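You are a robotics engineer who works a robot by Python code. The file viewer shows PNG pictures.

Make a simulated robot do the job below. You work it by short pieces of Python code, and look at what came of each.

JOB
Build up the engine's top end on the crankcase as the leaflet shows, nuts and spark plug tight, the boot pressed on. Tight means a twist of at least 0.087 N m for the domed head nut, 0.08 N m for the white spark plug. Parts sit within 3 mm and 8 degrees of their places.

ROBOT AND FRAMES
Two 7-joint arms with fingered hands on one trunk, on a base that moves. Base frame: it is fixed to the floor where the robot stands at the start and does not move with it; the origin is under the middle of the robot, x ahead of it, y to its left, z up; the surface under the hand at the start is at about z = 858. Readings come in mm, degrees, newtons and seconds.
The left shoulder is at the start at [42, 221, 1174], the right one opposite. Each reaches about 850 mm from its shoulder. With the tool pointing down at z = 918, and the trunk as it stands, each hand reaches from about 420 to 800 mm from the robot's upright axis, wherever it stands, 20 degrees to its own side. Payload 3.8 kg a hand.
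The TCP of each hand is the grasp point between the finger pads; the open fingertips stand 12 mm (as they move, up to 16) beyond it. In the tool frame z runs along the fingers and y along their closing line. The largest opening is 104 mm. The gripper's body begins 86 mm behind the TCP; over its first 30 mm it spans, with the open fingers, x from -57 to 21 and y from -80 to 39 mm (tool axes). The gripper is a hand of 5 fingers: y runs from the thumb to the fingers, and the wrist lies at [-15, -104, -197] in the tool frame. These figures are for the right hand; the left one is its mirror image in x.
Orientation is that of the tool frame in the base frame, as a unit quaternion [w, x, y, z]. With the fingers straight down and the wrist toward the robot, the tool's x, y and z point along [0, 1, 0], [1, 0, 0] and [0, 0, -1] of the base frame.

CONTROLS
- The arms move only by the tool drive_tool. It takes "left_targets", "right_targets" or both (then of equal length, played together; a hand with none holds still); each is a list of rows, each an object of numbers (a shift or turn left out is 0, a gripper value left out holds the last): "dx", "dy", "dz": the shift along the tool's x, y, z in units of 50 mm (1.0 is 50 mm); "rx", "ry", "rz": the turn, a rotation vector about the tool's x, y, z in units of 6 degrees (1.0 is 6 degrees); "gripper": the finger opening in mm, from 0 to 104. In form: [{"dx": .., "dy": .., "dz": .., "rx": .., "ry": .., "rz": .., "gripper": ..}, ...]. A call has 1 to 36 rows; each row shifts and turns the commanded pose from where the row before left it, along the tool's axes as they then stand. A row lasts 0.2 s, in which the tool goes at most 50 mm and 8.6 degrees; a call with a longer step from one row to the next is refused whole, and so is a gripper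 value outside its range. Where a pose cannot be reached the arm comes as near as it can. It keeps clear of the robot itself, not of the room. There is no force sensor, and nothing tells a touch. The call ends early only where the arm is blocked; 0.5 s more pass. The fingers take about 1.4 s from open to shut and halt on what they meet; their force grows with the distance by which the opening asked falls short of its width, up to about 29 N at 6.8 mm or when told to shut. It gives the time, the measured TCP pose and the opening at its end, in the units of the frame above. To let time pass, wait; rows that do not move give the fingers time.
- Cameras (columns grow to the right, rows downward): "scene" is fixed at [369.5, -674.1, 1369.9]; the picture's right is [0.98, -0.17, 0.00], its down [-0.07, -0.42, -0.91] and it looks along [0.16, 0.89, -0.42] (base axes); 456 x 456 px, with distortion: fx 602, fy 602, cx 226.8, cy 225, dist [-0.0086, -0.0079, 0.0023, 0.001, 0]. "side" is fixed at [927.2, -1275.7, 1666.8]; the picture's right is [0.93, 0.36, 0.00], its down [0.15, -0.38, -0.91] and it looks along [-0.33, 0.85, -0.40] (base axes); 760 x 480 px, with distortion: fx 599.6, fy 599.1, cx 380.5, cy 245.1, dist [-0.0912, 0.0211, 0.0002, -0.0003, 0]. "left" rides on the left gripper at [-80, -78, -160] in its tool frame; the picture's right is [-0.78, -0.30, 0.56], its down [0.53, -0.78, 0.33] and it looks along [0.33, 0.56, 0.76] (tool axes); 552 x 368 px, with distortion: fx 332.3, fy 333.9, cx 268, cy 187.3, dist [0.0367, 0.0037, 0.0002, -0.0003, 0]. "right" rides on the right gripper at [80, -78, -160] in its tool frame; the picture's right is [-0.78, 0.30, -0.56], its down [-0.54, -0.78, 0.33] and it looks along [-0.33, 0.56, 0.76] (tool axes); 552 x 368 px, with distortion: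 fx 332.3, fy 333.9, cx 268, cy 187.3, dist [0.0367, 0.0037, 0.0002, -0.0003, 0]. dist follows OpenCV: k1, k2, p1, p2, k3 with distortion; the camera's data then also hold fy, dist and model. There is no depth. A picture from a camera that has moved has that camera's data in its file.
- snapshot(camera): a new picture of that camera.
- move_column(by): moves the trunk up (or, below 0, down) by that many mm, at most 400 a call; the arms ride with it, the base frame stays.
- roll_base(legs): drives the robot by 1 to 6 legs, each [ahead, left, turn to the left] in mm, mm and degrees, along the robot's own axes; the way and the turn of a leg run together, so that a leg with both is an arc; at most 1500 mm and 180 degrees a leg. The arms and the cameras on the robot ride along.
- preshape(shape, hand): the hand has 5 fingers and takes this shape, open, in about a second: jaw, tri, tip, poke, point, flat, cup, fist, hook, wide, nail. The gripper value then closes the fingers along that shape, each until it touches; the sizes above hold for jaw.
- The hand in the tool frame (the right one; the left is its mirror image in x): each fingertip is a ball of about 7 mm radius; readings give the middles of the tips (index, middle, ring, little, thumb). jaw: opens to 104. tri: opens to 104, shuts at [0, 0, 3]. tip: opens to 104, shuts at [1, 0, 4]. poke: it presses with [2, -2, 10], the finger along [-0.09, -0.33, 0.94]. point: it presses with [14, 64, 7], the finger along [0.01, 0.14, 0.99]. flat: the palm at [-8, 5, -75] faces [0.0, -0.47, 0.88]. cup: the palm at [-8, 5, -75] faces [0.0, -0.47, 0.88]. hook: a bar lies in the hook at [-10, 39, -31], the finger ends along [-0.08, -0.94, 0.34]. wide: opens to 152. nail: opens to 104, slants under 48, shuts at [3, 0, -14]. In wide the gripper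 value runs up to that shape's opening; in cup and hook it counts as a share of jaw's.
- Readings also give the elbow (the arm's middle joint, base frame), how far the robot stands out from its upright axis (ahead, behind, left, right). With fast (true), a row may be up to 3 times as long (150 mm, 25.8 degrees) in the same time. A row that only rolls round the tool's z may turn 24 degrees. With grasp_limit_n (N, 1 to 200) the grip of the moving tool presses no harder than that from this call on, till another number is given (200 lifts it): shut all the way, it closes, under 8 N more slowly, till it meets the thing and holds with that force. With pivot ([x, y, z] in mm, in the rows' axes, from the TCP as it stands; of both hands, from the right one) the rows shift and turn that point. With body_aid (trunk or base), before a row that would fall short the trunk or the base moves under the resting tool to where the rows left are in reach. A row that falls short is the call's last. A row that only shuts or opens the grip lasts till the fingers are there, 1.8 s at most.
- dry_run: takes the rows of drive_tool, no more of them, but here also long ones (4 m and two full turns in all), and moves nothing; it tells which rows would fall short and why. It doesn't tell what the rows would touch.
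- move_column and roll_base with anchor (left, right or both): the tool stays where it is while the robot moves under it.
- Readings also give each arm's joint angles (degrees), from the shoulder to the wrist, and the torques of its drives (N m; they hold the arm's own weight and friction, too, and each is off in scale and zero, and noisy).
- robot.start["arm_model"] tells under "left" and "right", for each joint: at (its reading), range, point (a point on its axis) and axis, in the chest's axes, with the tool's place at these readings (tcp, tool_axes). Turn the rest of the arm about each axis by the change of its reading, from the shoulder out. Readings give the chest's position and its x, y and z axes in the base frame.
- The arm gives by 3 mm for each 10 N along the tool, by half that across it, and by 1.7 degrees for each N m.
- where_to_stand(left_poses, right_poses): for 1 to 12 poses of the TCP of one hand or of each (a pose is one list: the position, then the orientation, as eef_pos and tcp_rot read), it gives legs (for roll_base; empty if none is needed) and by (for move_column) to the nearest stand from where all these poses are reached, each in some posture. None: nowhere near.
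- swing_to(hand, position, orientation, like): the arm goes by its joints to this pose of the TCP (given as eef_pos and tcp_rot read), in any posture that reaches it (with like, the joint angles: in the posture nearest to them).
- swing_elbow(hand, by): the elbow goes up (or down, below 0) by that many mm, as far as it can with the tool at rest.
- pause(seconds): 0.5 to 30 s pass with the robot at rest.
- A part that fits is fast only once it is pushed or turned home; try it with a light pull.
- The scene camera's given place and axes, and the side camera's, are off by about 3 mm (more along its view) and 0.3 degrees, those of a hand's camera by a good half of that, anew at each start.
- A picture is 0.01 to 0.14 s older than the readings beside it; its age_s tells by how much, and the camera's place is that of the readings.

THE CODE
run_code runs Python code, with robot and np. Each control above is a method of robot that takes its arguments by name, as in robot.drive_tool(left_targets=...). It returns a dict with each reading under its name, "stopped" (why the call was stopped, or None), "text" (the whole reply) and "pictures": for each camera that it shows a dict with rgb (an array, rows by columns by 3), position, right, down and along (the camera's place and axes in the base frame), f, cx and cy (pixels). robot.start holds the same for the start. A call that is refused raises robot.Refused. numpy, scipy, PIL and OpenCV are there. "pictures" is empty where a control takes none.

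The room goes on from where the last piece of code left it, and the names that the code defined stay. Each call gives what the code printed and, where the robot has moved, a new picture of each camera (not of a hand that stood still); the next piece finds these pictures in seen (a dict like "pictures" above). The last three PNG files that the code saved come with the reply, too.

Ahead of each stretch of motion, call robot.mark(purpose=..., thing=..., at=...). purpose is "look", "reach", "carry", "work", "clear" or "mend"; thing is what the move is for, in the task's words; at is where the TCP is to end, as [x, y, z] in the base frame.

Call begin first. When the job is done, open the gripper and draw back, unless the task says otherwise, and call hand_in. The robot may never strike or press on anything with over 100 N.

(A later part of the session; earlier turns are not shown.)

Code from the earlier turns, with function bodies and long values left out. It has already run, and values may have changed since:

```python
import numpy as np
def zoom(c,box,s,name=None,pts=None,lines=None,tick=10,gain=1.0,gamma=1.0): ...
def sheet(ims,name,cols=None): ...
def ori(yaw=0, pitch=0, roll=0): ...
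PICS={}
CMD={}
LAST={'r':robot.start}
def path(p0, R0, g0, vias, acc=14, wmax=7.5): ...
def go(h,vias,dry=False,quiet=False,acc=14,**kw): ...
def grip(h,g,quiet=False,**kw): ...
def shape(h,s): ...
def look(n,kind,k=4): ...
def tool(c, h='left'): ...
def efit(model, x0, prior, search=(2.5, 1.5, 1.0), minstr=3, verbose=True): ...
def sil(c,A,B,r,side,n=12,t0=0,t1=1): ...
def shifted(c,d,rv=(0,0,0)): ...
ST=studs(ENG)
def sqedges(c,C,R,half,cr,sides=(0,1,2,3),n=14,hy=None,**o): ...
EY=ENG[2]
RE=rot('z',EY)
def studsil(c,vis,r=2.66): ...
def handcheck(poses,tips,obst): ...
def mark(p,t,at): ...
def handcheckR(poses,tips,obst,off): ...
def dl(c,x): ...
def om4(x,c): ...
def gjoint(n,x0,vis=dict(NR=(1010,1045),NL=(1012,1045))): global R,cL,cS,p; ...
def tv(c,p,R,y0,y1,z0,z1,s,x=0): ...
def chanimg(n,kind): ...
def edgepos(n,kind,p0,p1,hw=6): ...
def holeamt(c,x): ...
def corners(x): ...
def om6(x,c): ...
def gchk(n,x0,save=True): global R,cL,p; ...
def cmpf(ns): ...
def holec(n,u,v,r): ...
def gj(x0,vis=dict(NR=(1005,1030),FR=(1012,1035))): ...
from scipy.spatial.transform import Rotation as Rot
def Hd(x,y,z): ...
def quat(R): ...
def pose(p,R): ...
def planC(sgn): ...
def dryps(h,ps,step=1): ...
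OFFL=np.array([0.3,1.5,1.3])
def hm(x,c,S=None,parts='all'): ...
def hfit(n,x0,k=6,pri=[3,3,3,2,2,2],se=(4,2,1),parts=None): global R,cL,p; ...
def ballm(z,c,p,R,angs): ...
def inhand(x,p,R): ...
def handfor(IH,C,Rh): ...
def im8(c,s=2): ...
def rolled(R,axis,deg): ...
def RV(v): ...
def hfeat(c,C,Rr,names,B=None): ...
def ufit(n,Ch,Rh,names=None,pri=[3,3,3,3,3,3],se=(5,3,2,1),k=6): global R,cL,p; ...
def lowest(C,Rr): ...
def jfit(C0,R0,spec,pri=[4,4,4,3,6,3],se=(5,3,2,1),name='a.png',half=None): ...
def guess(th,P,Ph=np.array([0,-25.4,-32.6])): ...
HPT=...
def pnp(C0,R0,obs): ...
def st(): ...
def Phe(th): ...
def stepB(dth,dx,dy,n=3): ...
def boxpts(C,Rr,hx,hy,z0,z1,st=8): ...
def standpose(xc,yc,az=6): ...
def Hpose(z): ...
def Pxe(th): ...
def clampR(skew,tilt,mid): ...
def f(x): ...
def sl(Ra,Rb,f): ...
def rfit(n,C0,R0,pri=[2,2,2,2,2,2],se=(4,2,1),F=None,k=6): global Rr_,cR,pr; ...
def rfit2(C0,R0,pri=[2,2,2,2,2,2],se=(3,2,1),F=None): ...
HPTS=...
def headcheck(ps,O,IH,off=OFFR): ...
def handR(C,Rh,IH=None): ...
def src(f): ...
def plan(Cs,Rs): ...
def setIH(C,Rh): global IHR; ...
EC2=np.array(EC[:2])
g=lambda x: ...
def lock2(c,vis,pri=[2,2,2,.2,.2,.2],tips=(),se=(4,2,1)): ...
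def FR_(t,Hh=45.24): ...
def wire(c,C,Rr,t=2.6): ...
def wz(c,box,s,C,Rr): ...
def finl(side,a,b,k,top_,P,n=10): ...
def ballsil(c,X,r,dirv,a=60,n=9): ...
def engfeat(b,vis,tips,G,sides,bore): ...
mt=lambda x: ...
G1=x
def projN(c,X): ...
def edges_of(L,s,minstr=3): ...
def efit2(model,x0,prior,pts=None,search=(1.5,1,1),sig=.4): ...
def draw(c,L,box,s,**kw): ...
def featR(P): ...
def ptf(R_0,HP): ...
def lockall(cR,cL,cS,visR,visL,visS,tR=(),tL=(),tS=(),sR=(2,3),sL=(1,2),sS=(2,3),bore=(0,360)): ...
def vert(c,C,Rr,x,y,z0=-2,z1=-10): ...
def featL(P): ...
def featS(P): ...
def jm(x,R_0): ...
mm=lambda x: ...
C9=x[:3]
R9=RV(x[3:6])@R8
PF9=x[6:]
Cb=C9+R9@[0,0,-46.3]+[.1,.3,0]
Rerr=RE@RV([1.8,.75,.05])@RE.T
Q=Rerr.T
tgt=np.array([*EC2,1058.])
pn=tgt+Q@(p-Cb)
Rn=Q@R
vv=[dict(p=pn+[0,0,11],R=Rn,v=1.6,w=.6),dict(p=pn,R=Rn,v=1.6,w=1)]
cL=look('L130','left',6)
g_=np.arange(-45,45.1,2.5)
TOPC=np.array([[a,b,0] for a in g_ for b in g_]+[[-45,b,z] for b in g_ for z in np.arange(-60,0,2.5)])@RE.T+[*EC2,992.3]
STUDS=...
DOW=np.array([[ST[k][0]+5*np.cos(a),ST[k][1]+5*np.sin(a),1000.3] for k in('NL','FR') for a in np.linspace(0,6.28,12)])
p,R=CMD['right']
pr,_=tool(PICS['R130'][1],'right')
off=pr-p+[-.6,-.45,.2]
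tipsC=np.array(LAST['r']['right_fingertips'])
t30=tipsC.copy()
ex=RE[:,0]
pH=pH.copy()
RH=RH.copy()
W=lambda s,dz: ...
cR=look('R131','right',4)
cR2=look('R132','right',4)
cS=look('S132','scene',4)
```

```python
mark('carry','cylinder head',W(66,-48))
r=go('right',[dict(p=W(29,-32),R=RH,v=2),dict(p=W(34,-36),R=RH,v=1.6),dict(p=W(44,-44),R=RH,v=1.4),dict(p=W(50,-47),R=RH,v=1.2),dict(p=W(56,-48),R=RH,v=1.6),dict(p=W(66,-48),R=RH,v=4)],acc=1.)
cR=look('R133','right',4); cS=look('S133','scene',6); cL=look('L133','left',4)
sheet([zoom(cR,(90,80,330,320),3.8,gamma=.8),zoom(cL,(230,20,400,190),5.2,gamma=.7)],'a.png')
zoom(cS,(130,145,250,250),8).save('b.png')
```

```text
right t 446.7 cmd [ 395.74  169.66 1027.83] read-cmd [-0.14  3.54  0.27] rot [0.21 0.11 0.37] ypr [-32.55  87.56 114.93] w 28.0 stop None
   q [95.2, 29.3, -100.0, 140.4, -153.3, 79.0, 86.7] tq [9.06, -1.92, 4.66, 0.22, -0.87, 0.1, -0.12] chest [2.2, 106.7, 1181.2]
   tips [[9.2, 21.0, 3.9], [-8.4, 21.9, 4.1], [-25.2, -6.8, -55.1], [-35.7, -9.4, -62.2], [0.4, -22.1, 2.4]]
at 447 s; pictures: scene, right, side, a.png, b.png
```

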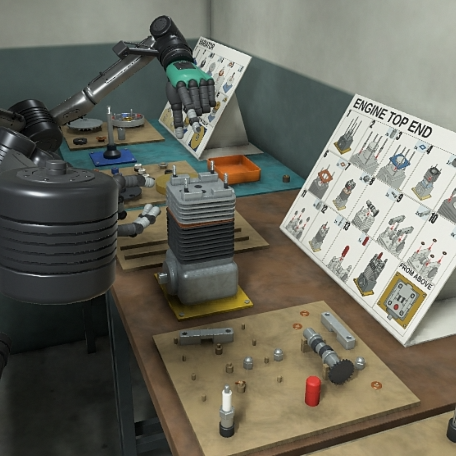

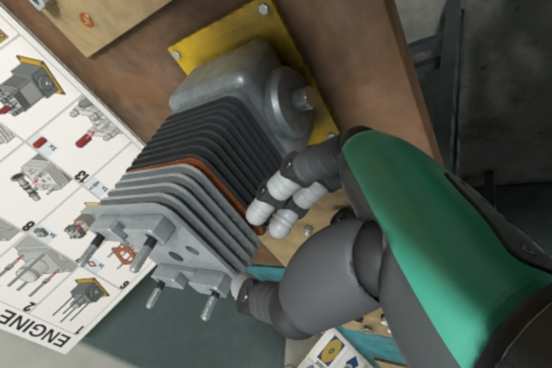

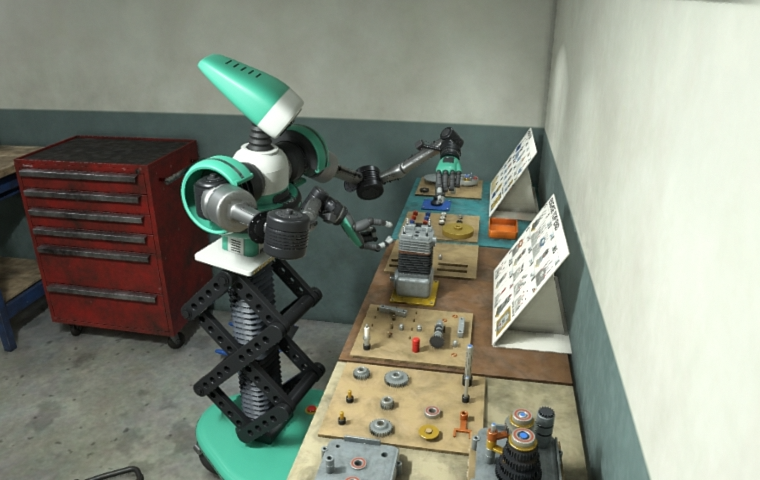

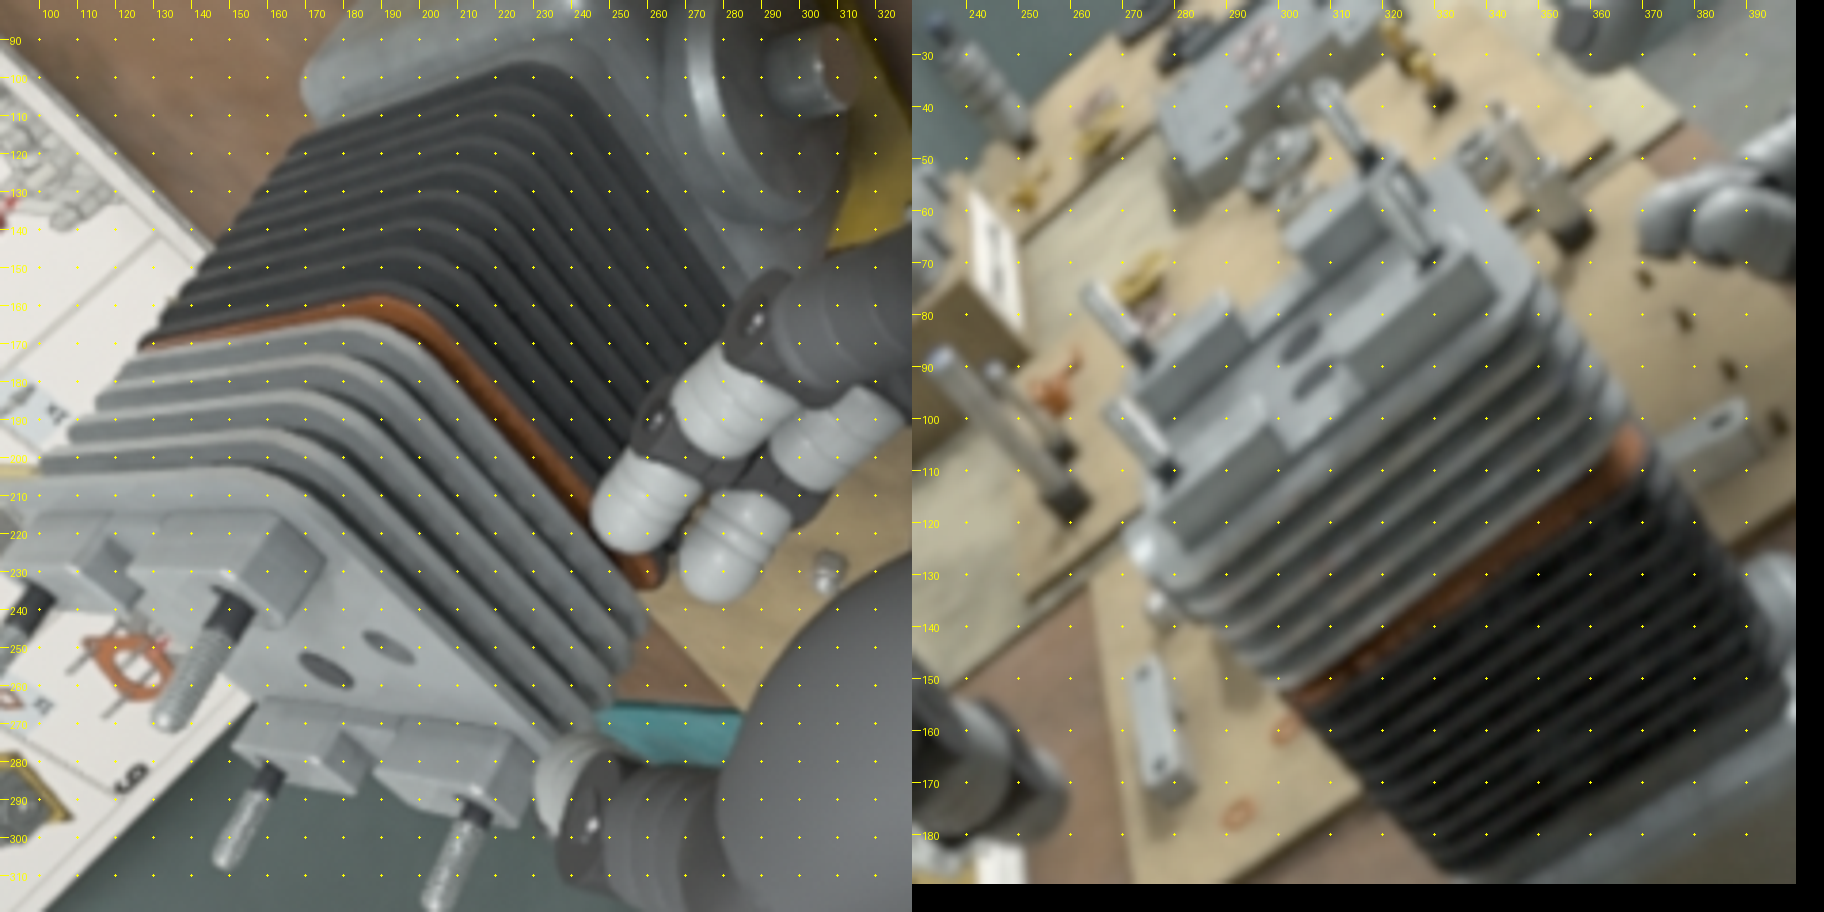

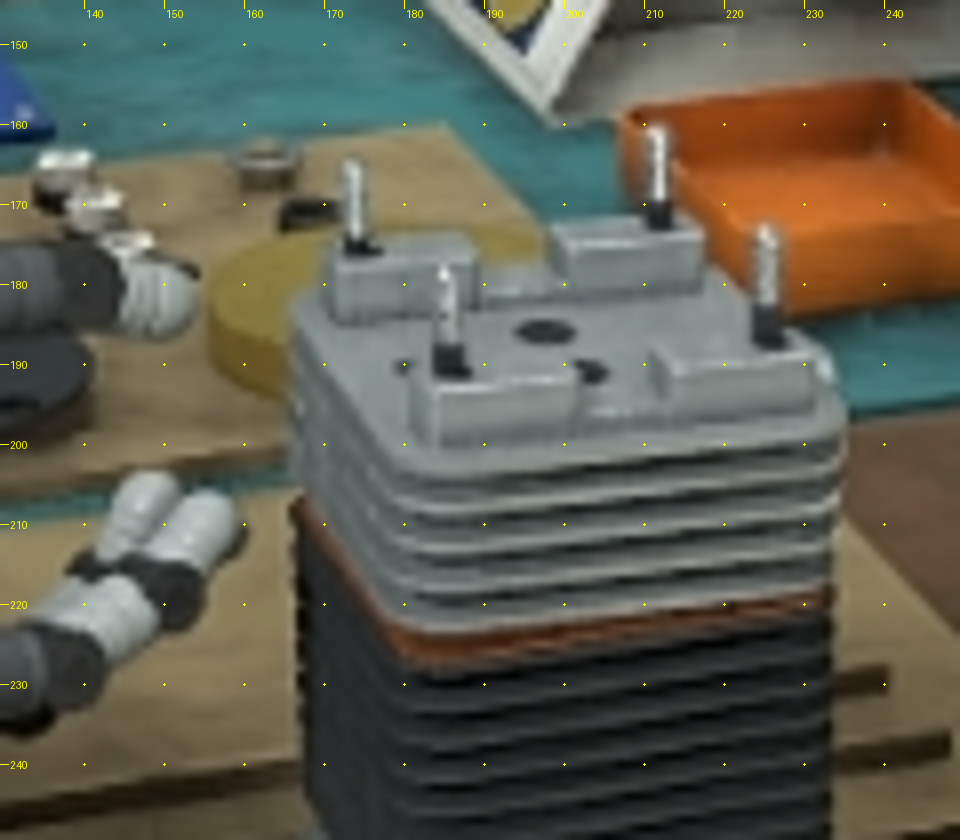

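```python
def lockT(c,vis,tips,pri,extra=None):
    def m(x):
        b=shifted(c,x[:3],x[3:6]); L=[(b,sil(b,[*ST[k],z0],[*ST[k],z1],2.9,sd,8)) for k,(z0,z1) in vis.items() for sd in (1,-1)]
        L+=[ballsil(b,[*ST[k],G1[5]-3],3,np.array([0,0,1.])) for k in tips]
        return L+(extra(b) if extra else [])
    x,T=efit(m,np.zeros(6),pri,search=(3,2,1)); return shifted(c,x[:3],x[3:6])
gk=lambda sides:(lambda b:sqedges(b,np.array([EC2[0]+G1[0],EC2[1]+G1[1],992.1]),RV([0,0,G1[2]])@RE,G1[3],12,sides=sides,n=10))
bR=lockT(cR,dict(NR=(1051,1061),FL=(1051,1061),NL=(1051,1061)),['FL','NL','NR'],[2,2,2,.15,.15,.15],gk((2,3)))
bS=shifted(cS,[-.15,-1.48,.63]); bL=shifted(cL,[-1.11,-1.2,-.63],[.03,-.14,.28])
Ca,Ra=pnp(np.array([*EC2,1044.]),RE,[(bR,(-38,-38.3,0),(149,230)),(bR,(-38,-23.6,0),(165.5,244.5)),(bR,(38,23.6,0),(150.7,276)),(bR,(-38,38.3,0),(226,297)),(bR,(8.2,38.3,0),(184,288.3)),(bR,(0,-45,-45.7),(153,167)),(bR,'tP',(192,250)),(bS,(-38,-38.3,0),(183,192.7)),(bS,(38,-38.3,0),(230.5,189)),(bS,(38,23.6,0),(217,173))])
print(Ca,np.degrees(Rot.from_matrix(RE.T@Ra).as_rotvec()))
def jm2(x,R_0,P=PF9):
    Rr=RV(x[3:6])@R_0; C=x[:3]
    L=hfeat(bR,C,Rr,[finl('R',-25,25,k,tp,P[:3]) for k in range(5) for tp in (0,1) if (k,tp)!=(4,1)]+[finl('N',-28,20,0,0,P[:3]),finl('N',-28,20,4,0,P[:3]),((10,P[3]),(22,P[3]),0,5),((-22,P[3]),(-10,P[3]),0,5),'tP'])
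    L+=hfeat(bS,C,Rr,[finl('R',-28,28,k,0,P[:3]) for k in range(5)]+[((10,P[3]),(22,P[3]),0,5),((-22,P[3]),(-10,P[3]),0,5),'tVL'])+hfeat(bL,C,Rr,[finl('L',-28,28,0,0,P[:3])])
    L+=[vert(bR,C,Rr,P[5],P[4]),vert(bS,C,Rr,P[5],P[4])]
    return L
mm=lambda x:jm2(x,Ra)
x=efit2(mm,[*Ca,0,0,0],[2,2,2,2,2,2],None,search=(2,1.5,1))
Cb_=x[:3]; Rb=RV(x[3:6])@Ra; print(np.degrees(Rot.from_matrix(RE.T@Rb).as_rotvec()))
for k in ('NL','FL','NR','FR'): print(k,'top',((Cb_+Rb@HPT['t'+k]-[*ST[k],0])@RE).round(2),'bottom',((Cb_+Rb@HPT['b'+k]-[*ST[k],992.1])@RE).round(2))
sheet([draw(bR,mm(x),(90,140,270,320),5),draw(bS,mm(x),(155,150,245,240),10)],'a.png')
```

```text
fit [-0.29  0.11 -0.75  0.06 -0.35  0.18] sd [0.25 0.21 0.42 0.1  0.13 0.05] rms 0.32
pnp res [-0.4 -0.8  0.9  0.4 -0.8 -1.3  1.3  1.9  0.9  1.1 -1.6  0.6  0.1 -0.1  0.3  1.5  1.4  0.7  0.7  1.6]
[ 474.93  179.48 1043.29] [2.68 2.72 0.37]
fit [ 474.67  179.4  1044.09   -0.72   -1.22   -0.74] sd [0.24 0.18 0.13 0.14 0.18 0.18]
 line res [0.07, 0.02, 0.05, 0.11, 0.07, 0.17, 0.09, 0.18, -0.22, 0.24, -0.06, -0.37, -0.06, -0.12, -0.33, -0.11, -0.03, 0.06, -0.04, 0.02, 0.15, -0.07, -0.55, 0.06, 0.03]
[ 1.76  1.64 -0.37]
NL top [   0.44   -0.83 1045.93] bottom [-0.88  0.6   7.57]
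FL top [   0.41   -1.2  1044.15] bottom [-0.91  0.22  5.79]
NR top [   0.01   -0.79 1044.04] bottom [-1.31  0.63  5.68]
FR top [  -0.02   -1.17 1042.25] bottom [-1.34  0.26  3.89]
at 447 s; pictures: a.png
```

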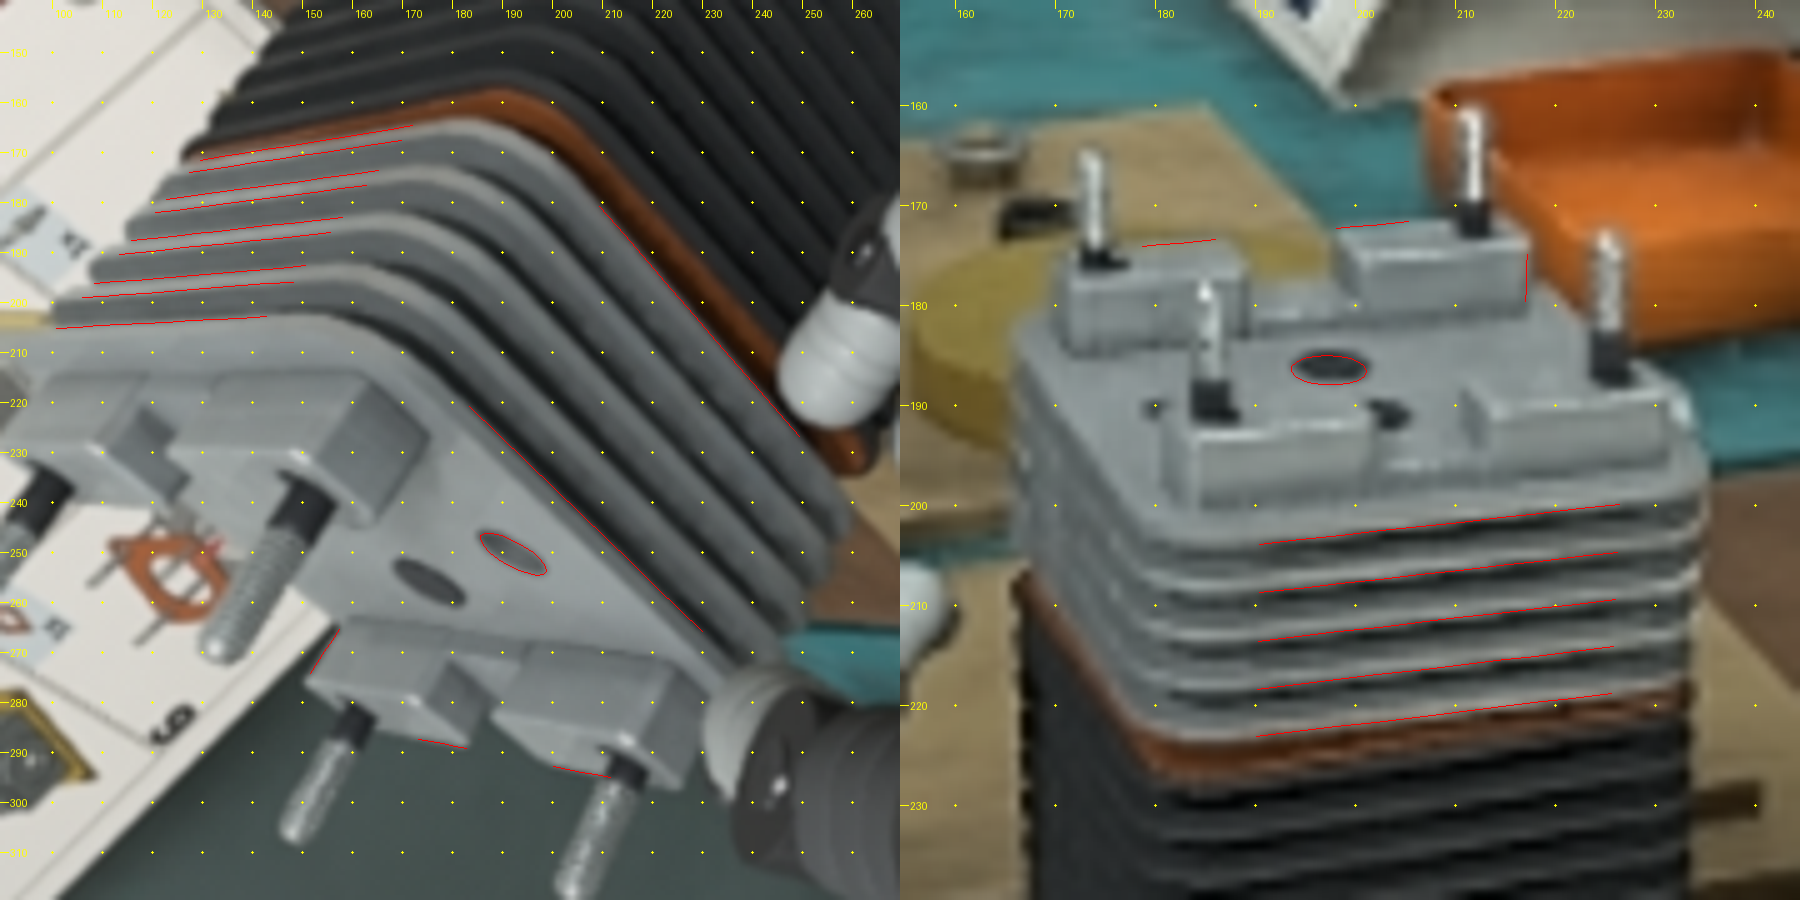

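```python
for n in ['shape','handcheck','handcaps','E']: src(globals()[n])
print(OFFL, np.array(LAST['r']['left_fingertips']))
HEADP=lambda C,Rr:np.r_[HPTS@Rr.T+C]
HPn=HEADP(Cb_,Rb); print(HPTS.min(0),HPTS.max(0),len(HPTS))
tipsJ=np.array([[-6,59,3],[11,59,4],[28,60,0],[43,57,-19],[0,-60,2.]])
ey=RE[:,1]; EN=lambda x,y,z:np.array([*EC2,0])+ex*x+ey*y+[0,0,z]
Rg=ori(EY-90,10)
pG=EN(-16,1.5,1021)-OFFL
print((tipsJ@Rg.T+pG+OFFL-EN(0,0,0))@RE)
pl,Rl=CMD['left']
vl=[dict(p=EN(-10,90,1128),R=ori(EY-90,14),v=30),dict(p=pG+[0,0,75]+ey*4,R=Rg,v=22),dict(p=pG+[0,0,30],R=Rg,v=14),dict(p=pG,R=Rg,v=8)]
ps=path(pl,Rl,104,vl,acc=8); print(len(ps))
print([float(handcheck([p_],tipsJ,np.r_[HPn,STUDS])[0]) for p_ in ps])
print(handcheck([(pG-ey*9,Rg,104)],tipsJ,STUDS))
print(dryps('left',ps))
```

```text
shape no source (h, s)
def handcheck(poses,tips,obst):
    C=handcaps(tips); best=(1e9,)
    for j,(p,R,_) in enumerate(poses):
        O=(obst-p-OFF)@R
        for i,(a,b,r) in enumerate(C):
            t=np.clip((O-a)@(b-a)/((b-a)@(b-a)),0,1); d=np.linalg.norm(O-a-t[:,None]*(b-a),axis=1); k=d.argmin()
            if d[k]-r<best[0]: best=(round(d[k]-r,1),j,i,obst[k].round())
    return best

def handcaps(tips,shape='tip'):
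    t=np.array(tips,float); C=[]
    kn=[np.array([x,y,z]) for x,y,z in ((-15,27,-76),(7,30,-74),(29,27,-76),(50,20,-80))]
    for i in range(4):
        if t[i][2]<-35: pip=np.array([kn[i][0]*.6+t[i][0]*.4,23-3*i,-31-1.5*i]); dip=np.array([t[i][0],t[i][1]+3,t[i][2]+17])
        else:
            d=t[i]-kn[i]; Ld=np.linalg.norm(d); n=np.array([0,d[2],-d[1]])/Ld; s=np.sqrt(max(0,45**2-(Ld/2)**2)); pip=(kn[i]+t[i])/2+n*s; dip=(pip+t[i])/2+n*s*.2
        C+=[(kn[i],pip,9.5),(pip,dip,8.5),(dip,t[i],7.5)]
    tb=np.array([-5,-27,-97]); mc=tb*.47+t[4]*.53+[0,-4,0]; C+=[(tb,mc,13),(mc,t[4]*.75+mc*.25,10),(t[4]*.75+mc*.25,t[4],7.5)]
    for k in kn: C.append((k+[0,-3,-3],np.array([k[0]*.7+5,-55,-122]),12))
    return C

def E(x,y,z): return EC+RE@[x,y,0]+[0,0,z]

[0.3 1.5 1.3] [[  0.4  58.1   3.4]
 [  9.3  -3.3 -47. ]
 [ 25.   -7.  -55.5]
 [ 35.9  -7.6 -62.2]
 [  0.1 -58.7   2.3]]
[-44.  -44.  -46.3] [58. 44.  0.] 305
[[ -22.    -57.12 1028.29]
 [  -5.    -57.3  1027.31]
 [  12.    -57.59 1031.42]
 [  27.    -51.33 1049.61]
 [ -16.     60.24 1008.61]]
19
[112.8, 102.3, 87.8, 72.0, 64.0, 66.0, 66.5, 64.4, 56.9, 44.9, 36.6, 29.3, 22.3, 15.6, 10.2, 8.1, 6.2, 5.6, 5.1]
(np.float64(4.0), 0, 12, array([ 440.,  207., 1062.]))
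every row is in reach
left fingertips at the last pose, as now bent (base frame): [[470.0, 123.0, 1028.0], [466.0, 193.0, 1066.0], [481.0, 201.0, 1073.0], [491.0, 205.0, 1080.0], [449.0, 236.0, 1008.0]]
at 447 s; pictures: scene, side
```

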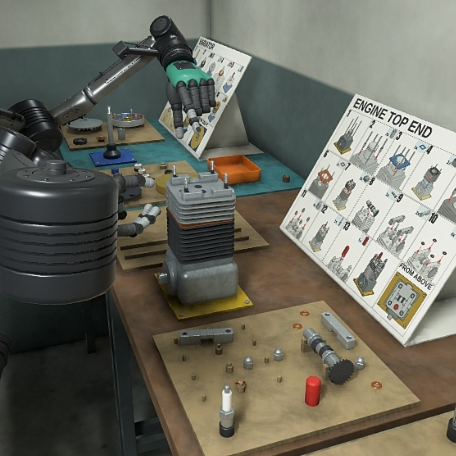

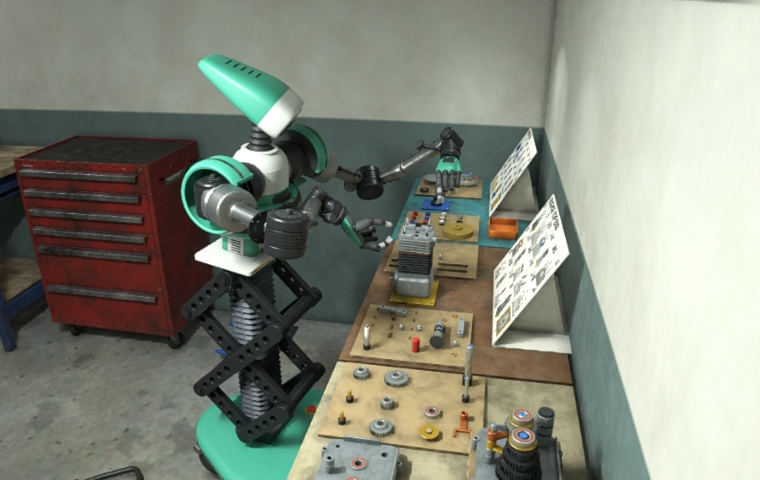

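```python
Rg=ori(EY-90,7); pG=EN(-14,0.5,1017.5)-OFFL
vl=[dict(p=EN(-10,90,1128),R=ori(EY-90,14),v=30),dict(p=pG+[0,0,75]+ey*4,R=Rg,v=22),dict(p=pG+[0,0,30],R=Rg,v=14),dict(p=pG,R=Rg,v=8)]
ps=path(pl,Rl,104,vl,acc=8); print(handcheck(ps,tipsJ,np.r_[HPn,STUDS]),handcheck([(pG-ey*10,Rg,104)],tipsJ,STUDS))
mark('mend','cylinder head',pG)
shape('left','jaw')
r=go('left',vl,acc=8,grasp_limit_n=15)
r=go('left',[dict(p=pG-ey*10,R=Rg,v=2.5)],acc=2)
cR=look('R134','right',4); cS=look('S134','scene',4); cL=look('L134','left',4)
sheet([zoom(cR,(90,80,330,360),3.3,gamma=.8),zoom(cS,(140,135,250,250),8)],'a.png')
```

```text
(np.float64(3.5), 18, 13, array([ 449.,  220., 1034.])) (np.float64(2.1), 0, 12, array([ 440.,  207., 1062.]))
left t 447.6 cmd [ 480.  398. 1062.] read-cmd [ 0.6  1.7 -1.1] rot [-0.22 -0.28  0.11] ypr [-78.97 -20.27   0.24] w 99.7 stop None
   q [42.9, 47.9, -0.8, 89.0, 104.8, -100.4, -54.7] tq [12.17, 5.9, 4.43, 2.75, 0.92, 0.6, -0.04] chest [2.2, 106.6, 1181.2]
   tips [[-6.0, 53.9, 3.4], [10.9, 51.4, 4.9], [27.2, 52.2, 2.2], [42.4, 47.5, -15.5], [0.1, -58.7, 2.3]]
left t 452.0 cmd [ 460.12  176.71 1016.2 ] read-cmd [1.88 0.89 2.9 ] rot [-0.33 -0.51  0.18] ypr [-79.1   -7.42   0.45] w 102.5 stop None
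   q [51.5, 34.8, -29.3, 109.0, 82.7, -87.1, -27.6] tq [10.78, 3.12, 4.05, 2.09, 0.15, -0.01, 0.03] chest [2.0, 106.2, 1181.2]
   tips [[-6.3, 58.3, 3.4], [10.7, 58.8, 3.4], [28.0, 59.1, -0.1], [43.3, 57.3, -19.3], [0.1, -58.7, 2.3]]
left t 453.5 cmd [ 461.99  166.89 1016.2 ] read-cmd [0.61 2.61 0.2 ] rot [-0.25 -0.16  0.16] ypr [-79.08  -7.27   0.11] w 97.2 stop None
   q [52.1, 33.5, -30.4, 108.2, 81.9, -87.0, -27.0] tq [12.64, 0.91, 4.5, 2.93, 0.65, 1.19, 0.01] chest [2.1, 107.1, 1181.2]
   tips [[-6.3, 58.3, 3.4], [10.7, 58.8, 3.4], [28.0, 59.1, -0.1], [43.3, 57.3, -19.3], [-0.5, -62.1, 1.3]]
at 455 s; pictures: scene, left, side, a.png
```

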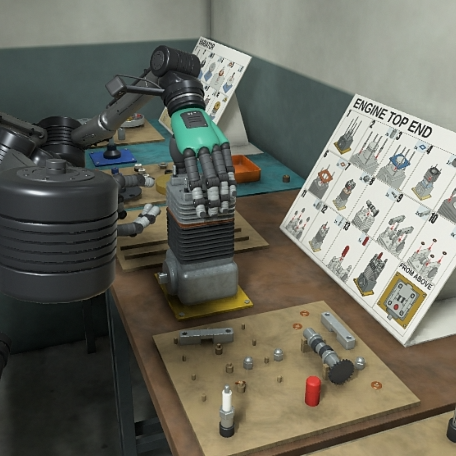

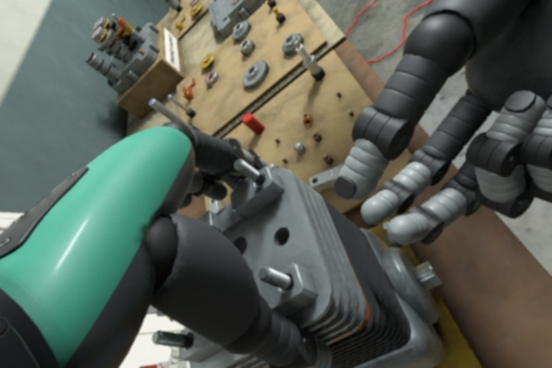

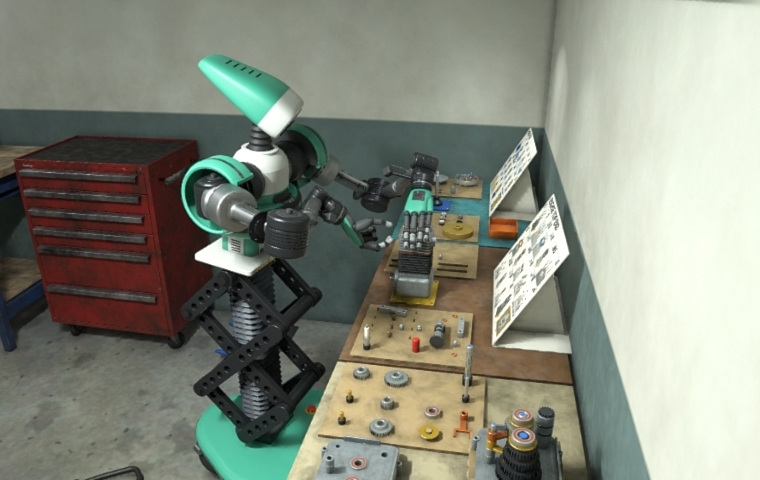

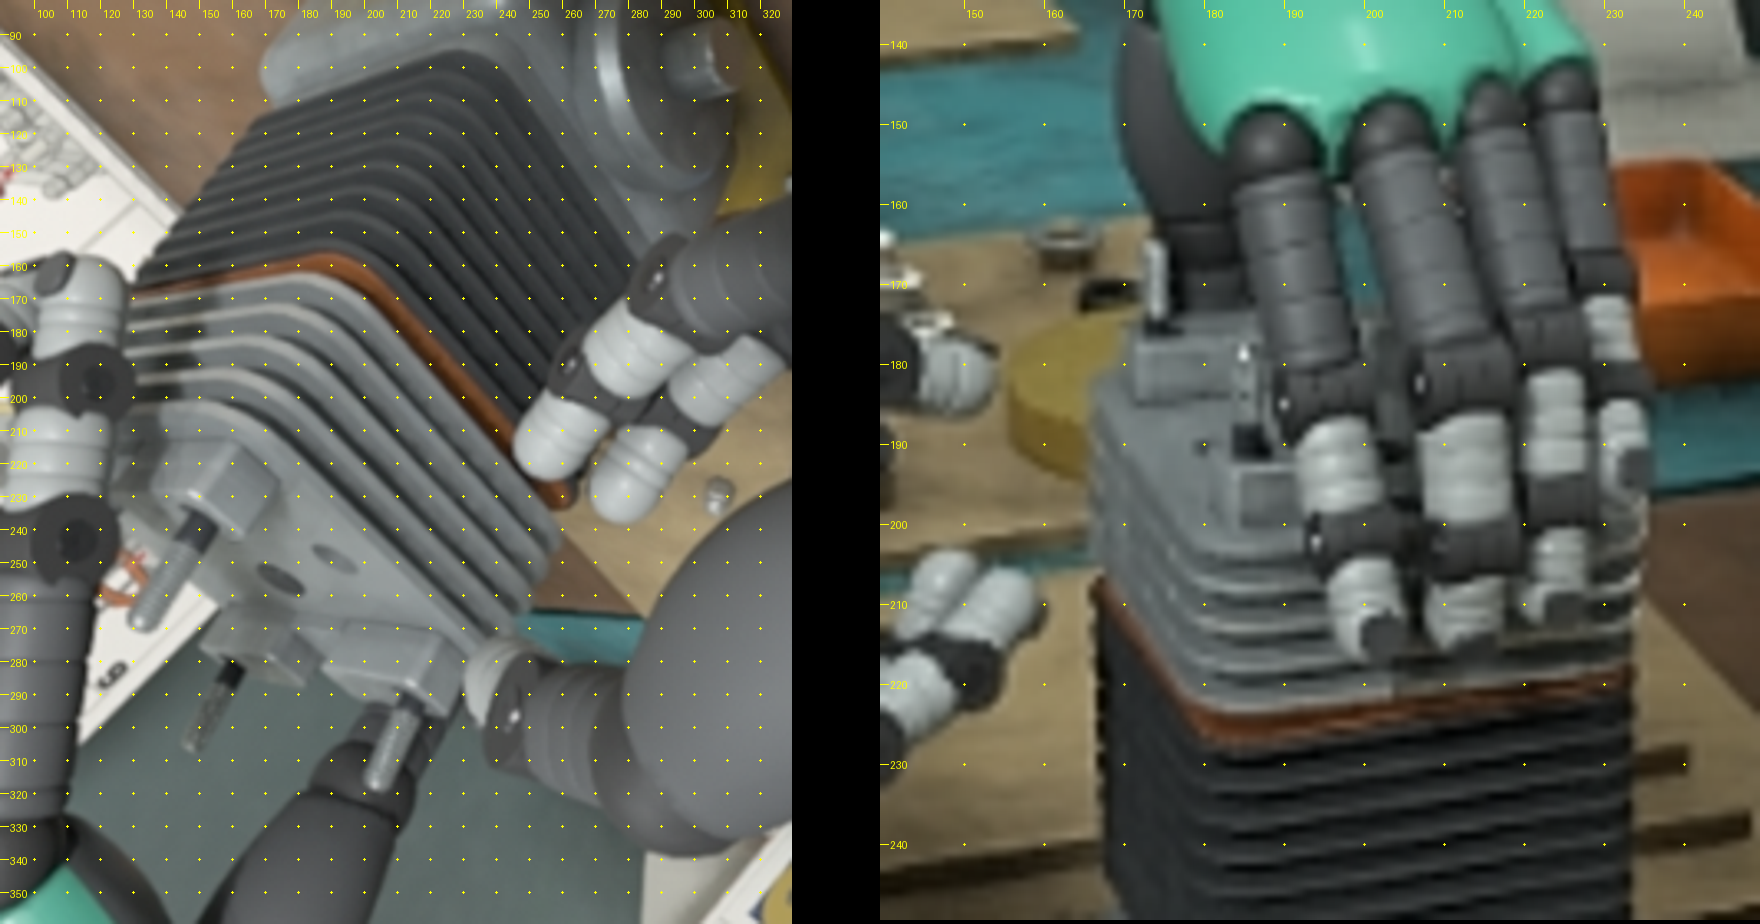

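```python
pK=pG-ey*1.5
def about(p,R,piv,rv,dz=0):
    Q=RE@RV(rv)@RE.T; return dict(p=piv+Q@(p-piv)+[0,0,dz],R=Q@R)
r=go('left',[dict(p=pK,R=Rg,g=96,v=3)],acc=3)
r=grip('left',70,grasp_limit_n=20)
piv=EN(-31,31,1000)
seq=[about(pK,Rg,piv,[-2.6,-2.4,0],0),about(pK,Rg,piv,[-2.6,-2.4,2.5],-.5),about(pK,Rg,piv,[-2.6,-2.4,-1.5],-1.5),about(pK,Rg,piv,[-2.6,-2.4,1],-3)]
for s_ in seq: s_.update(v=1.5,w=1.2,b=0)
mark('mend','cylinder head',seq[-1]['p'])
r=go('left',seq,acc=3)
cR=look('R135','right',4); cS=look('S135','scene',4)
sheet([zoom(cR,(90,80,330,360),3.3,gamma=.8),zoom(cS,(140,135,250,250),8)],'a.png')
```

```text
left t 458.3 cmd [ 460.41  175.24 1016.2 ] read-cmd [ 2.49 -0.44  0.3 ] rot [ 0.11 -0.15 -0.3 ] ypr [-79.55  -6.92   0.17] w 92.1 stop None
   q [52.0, 34.3, -29.9, 108.3, 82.7, -87.5, -27.8] tq [12.36, 3.3, 4.8, 1.57, 0.08, -0.2, 0.11] chest [2.4, 105.0, 1180.5]
   tips [[-6.3, 53.5, 4.3], [11.1, 54.9, 3.4], [25.8, 55.6, -0.3], [42.8, 55.1, -17.9], [-1.3, -55.2, 2.1]]
left t 459.1 cmd [ 460.41  175.24 1016.2 ] read-cmd [1.39 1.96 1.1 ] rot [ 0.21 -0.02 -0.19] ypr [-79.43  -6.8    0.06] w 90.6 stop None
   q [51.9, 34.5, -29.8, 108.4, 82.7, -87.6, -27.7] tq [12.2, 2.66, 4.61, 2.04, 0.24, 0.21, 0.07] chest [0.9, 107.0, 1181.1]
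   tips [[-6.3, 53.5, 4.3], [11.1, 49.9, 5.1], [26.4, 49.3, 0.1], [42.8, 58.2, -20.0], [0.5, -51.5, 2.9]]
left t 461.7 cmd [ 460.06  176.26 1015.38] read-cmd [1.84 0.54 2.82] rot [ 0.38 -0.04  0.14] ypr [-78.45  -9.25   2.53] w 88.6 stop None
   q [49.4, 35.9, -28.1, 111.5, 81.7, -84.6, -27.9] tq [9.74, 3.62, 4.08, 1.96, 0.12, -0.12, -0.01] chest [2.9, 105.7, 1181.7]
   tips [[-6.2, 53.2, 5.0], [10.9, 49.0, 3.2], [26.9, 50.9, 0.7], [42.2, 55.5, -17.5], [0.9, -50.9, 3.0]]
at 462 s; pictures: scene, left, side, a.png
```

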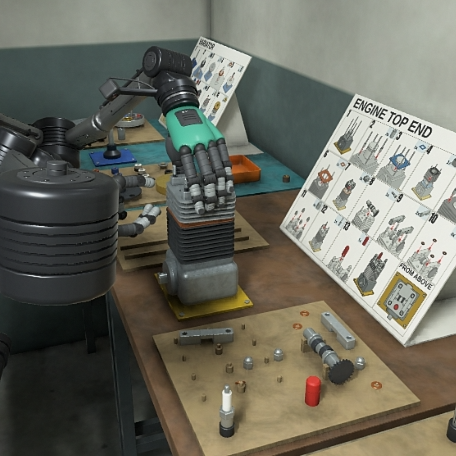

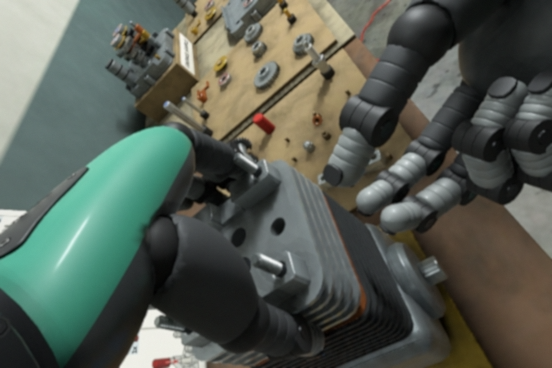

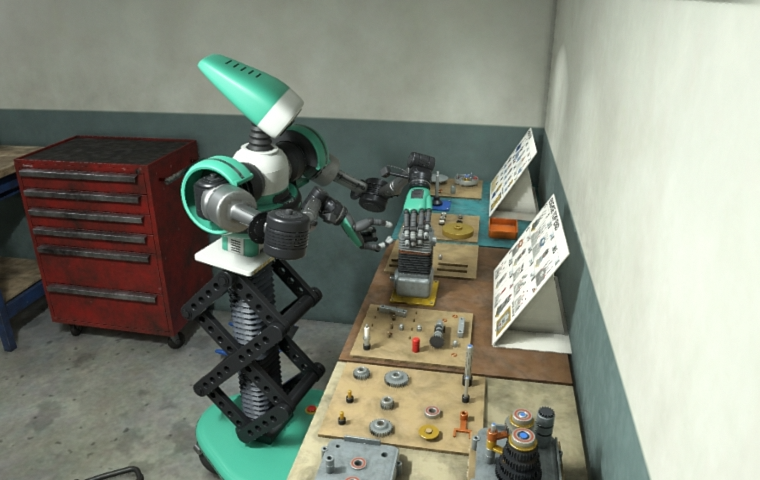

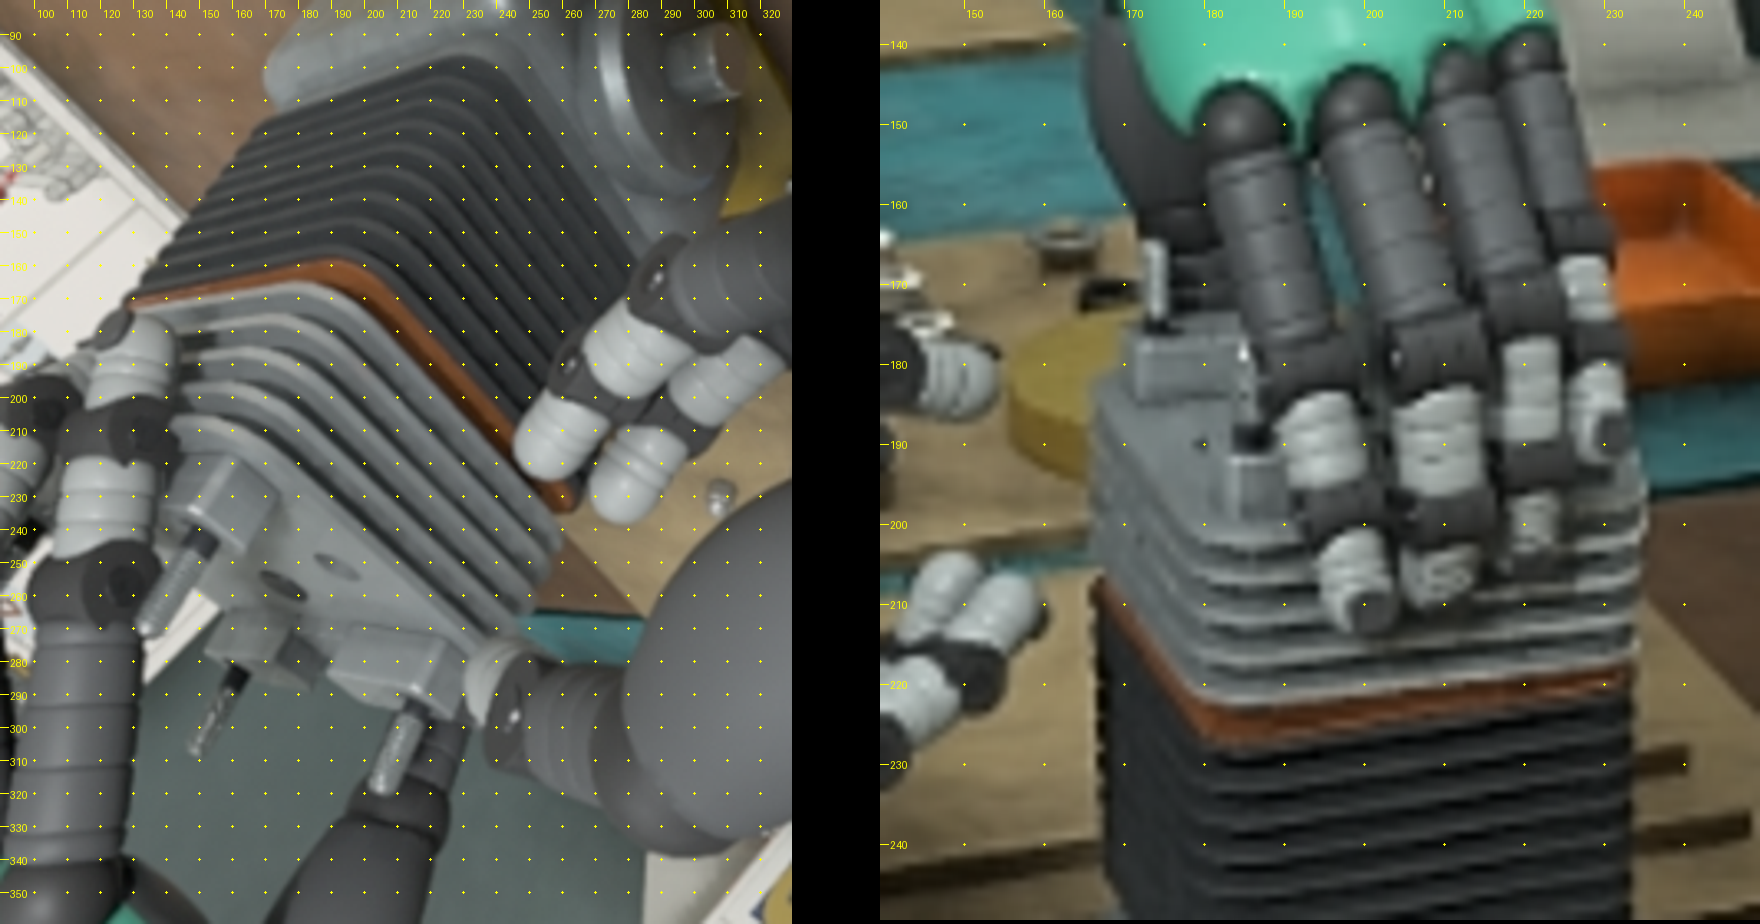

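```python
cL=look('L135','left',6)
sheet([zoom(cL,(220,130,400,340),4.6,gamma=.7),zoom(cR,(170,150,280,320),5.7,gamma=.7)],'a.png')
```

```text
at 462 s; pictures: a.png
```

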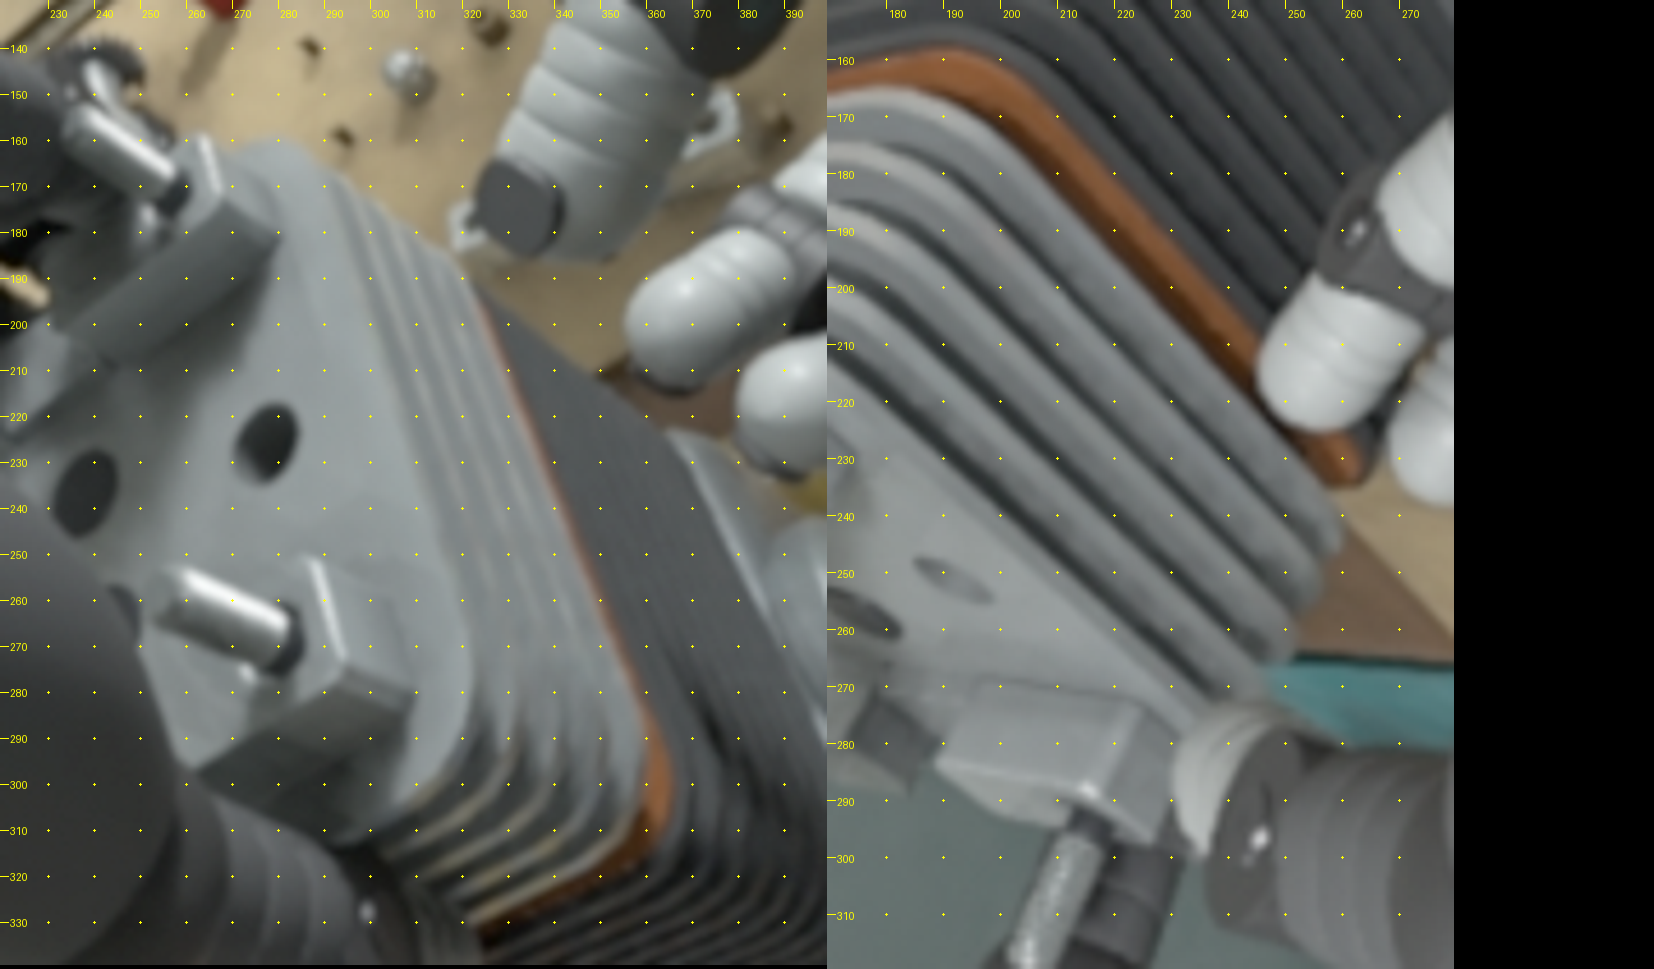

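```python
def seatfit(cR,cS,cL,C0,R_0,name='a.png'):
    global bR,bS,bL
    bR=lockT(cR,dict(NR=(1051,1061),FL=(1051,1061),NL=(1051,1061)),['FL','NL'],[2,2,2,.15,.15,.15],gk((2,)))
    bL=lockT(cL,dict(NR=(1051,1061),NL=(1051,1061)),[],[2,2,2,.15,.15,.15],gk((2,)))
    bS=shifted(cS,[-.15,-1.48,.63]); P=PF9
    def mm(x):
        Rr=RV(x[3:6])@R_0; C=x[:3]
        L=hfeat(bR,C,Rr,[finl('R',-28,-15,k,tp,P[:3],5) for k in range(5) for tp in (0,1) if (k,tp)!=(4,1)]+[finl('N',-28,20,k,0,P[:3]) for k in (0,2,3,4)]+['tP'])
        L+=hfeat(bS,C,Rr,[finl('R',-28,25,0,0,P[:3]),((-22,P[3]),(-10,P[3]),0,5)])
        L+=hfeat(bL,C,Rr,[finl('N',-28,28,0,0,P[:3]),finl('N',-28,28,4,1,P[:3]),finl('L',-32,-24,0,0,P[:3],4),'tP','tVR',((-34,38.3),(-16,38.3),0,6),((-36,-23.6),(-14,-23.6),-12,6)])
        return L
    x=efit2(mm,[*C0,0,0,0],[2,2,2,2,2,2],None,search=(2,1.5,1))
    C=x[:3]; Rr=RV(x[3:6])@R_0; print(np.degrees(Rot.from_matrix(RE.T@Rr).as_rotvec()))
    for k in ('NL','FL','NR','FR'): print(k,'top',((C+Rr@HPT['t'+k]-[*ST[k],0])@RE).round(2),'bottom',((C+Rr@HPT['b'+k]-[*ST[k],992.1])@RE).round(2))
    sheet([draw(bR,mm(x)+studsil(bR,dict(NR=(1047,1061),NL=(1047,1061)),2.9),(120,140,290,330),5),draw(bL,mm(x)+studsil(bL,dict(NR=(1047,1061),NL=(1047,1061)),2.9)+gk((1,2))(bL),(215,140,385,340),4.8)],name)
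    return C,Rr
Cc,Rc=seatfit(cR,cS,cL,Cb_+[0,0,.5],RV([-.4,-.3,0])@Rb)
```

```text
fit [-0.27  0.34  1.85 -0.49 -0.07  0.12] sd [0.43 0.28 0.86 0.23 0.12 0.08] rms 0.26
fit [-0.67  0.14 -0.86 -0.06  0.    0.32] sd [0.6  0.3  1.03 0.16 0.14 0.15] rms 0.18
fit [ 475.2   180.27 1043.63   -1.64    2.33    0.18] sd [0.14 0.14 0.15 0.2  0.23 0.29]
 line res [-0.43, -0.48, -0.22, -0.23, -0.03, 0.04, 0.25, 0.28, -0.14, -0.28, -0.3, -0.38, 0.06, -0.05, 0.21, 0.66, 0.25, -0.38, None, 0.39, -0.03, 0.17, 0.45]
[ 0.12  4.01 -0.23]
NL top [   1.11   -0.11 1045.87] bottom [-2.13 -0.01  7.58]
FL top [   0.95   -0.36 1041.52] bottom [-2.28 -0.26  3.24]
NR top [   0.85   -0.11 1045.75] bottom [-2.39 -0.01  7.46]
FR top [   0.7    -0.36 1041.4 ] bottom [-2.54 -0.26  3.11]
at 462 s; pictures: a.png
```

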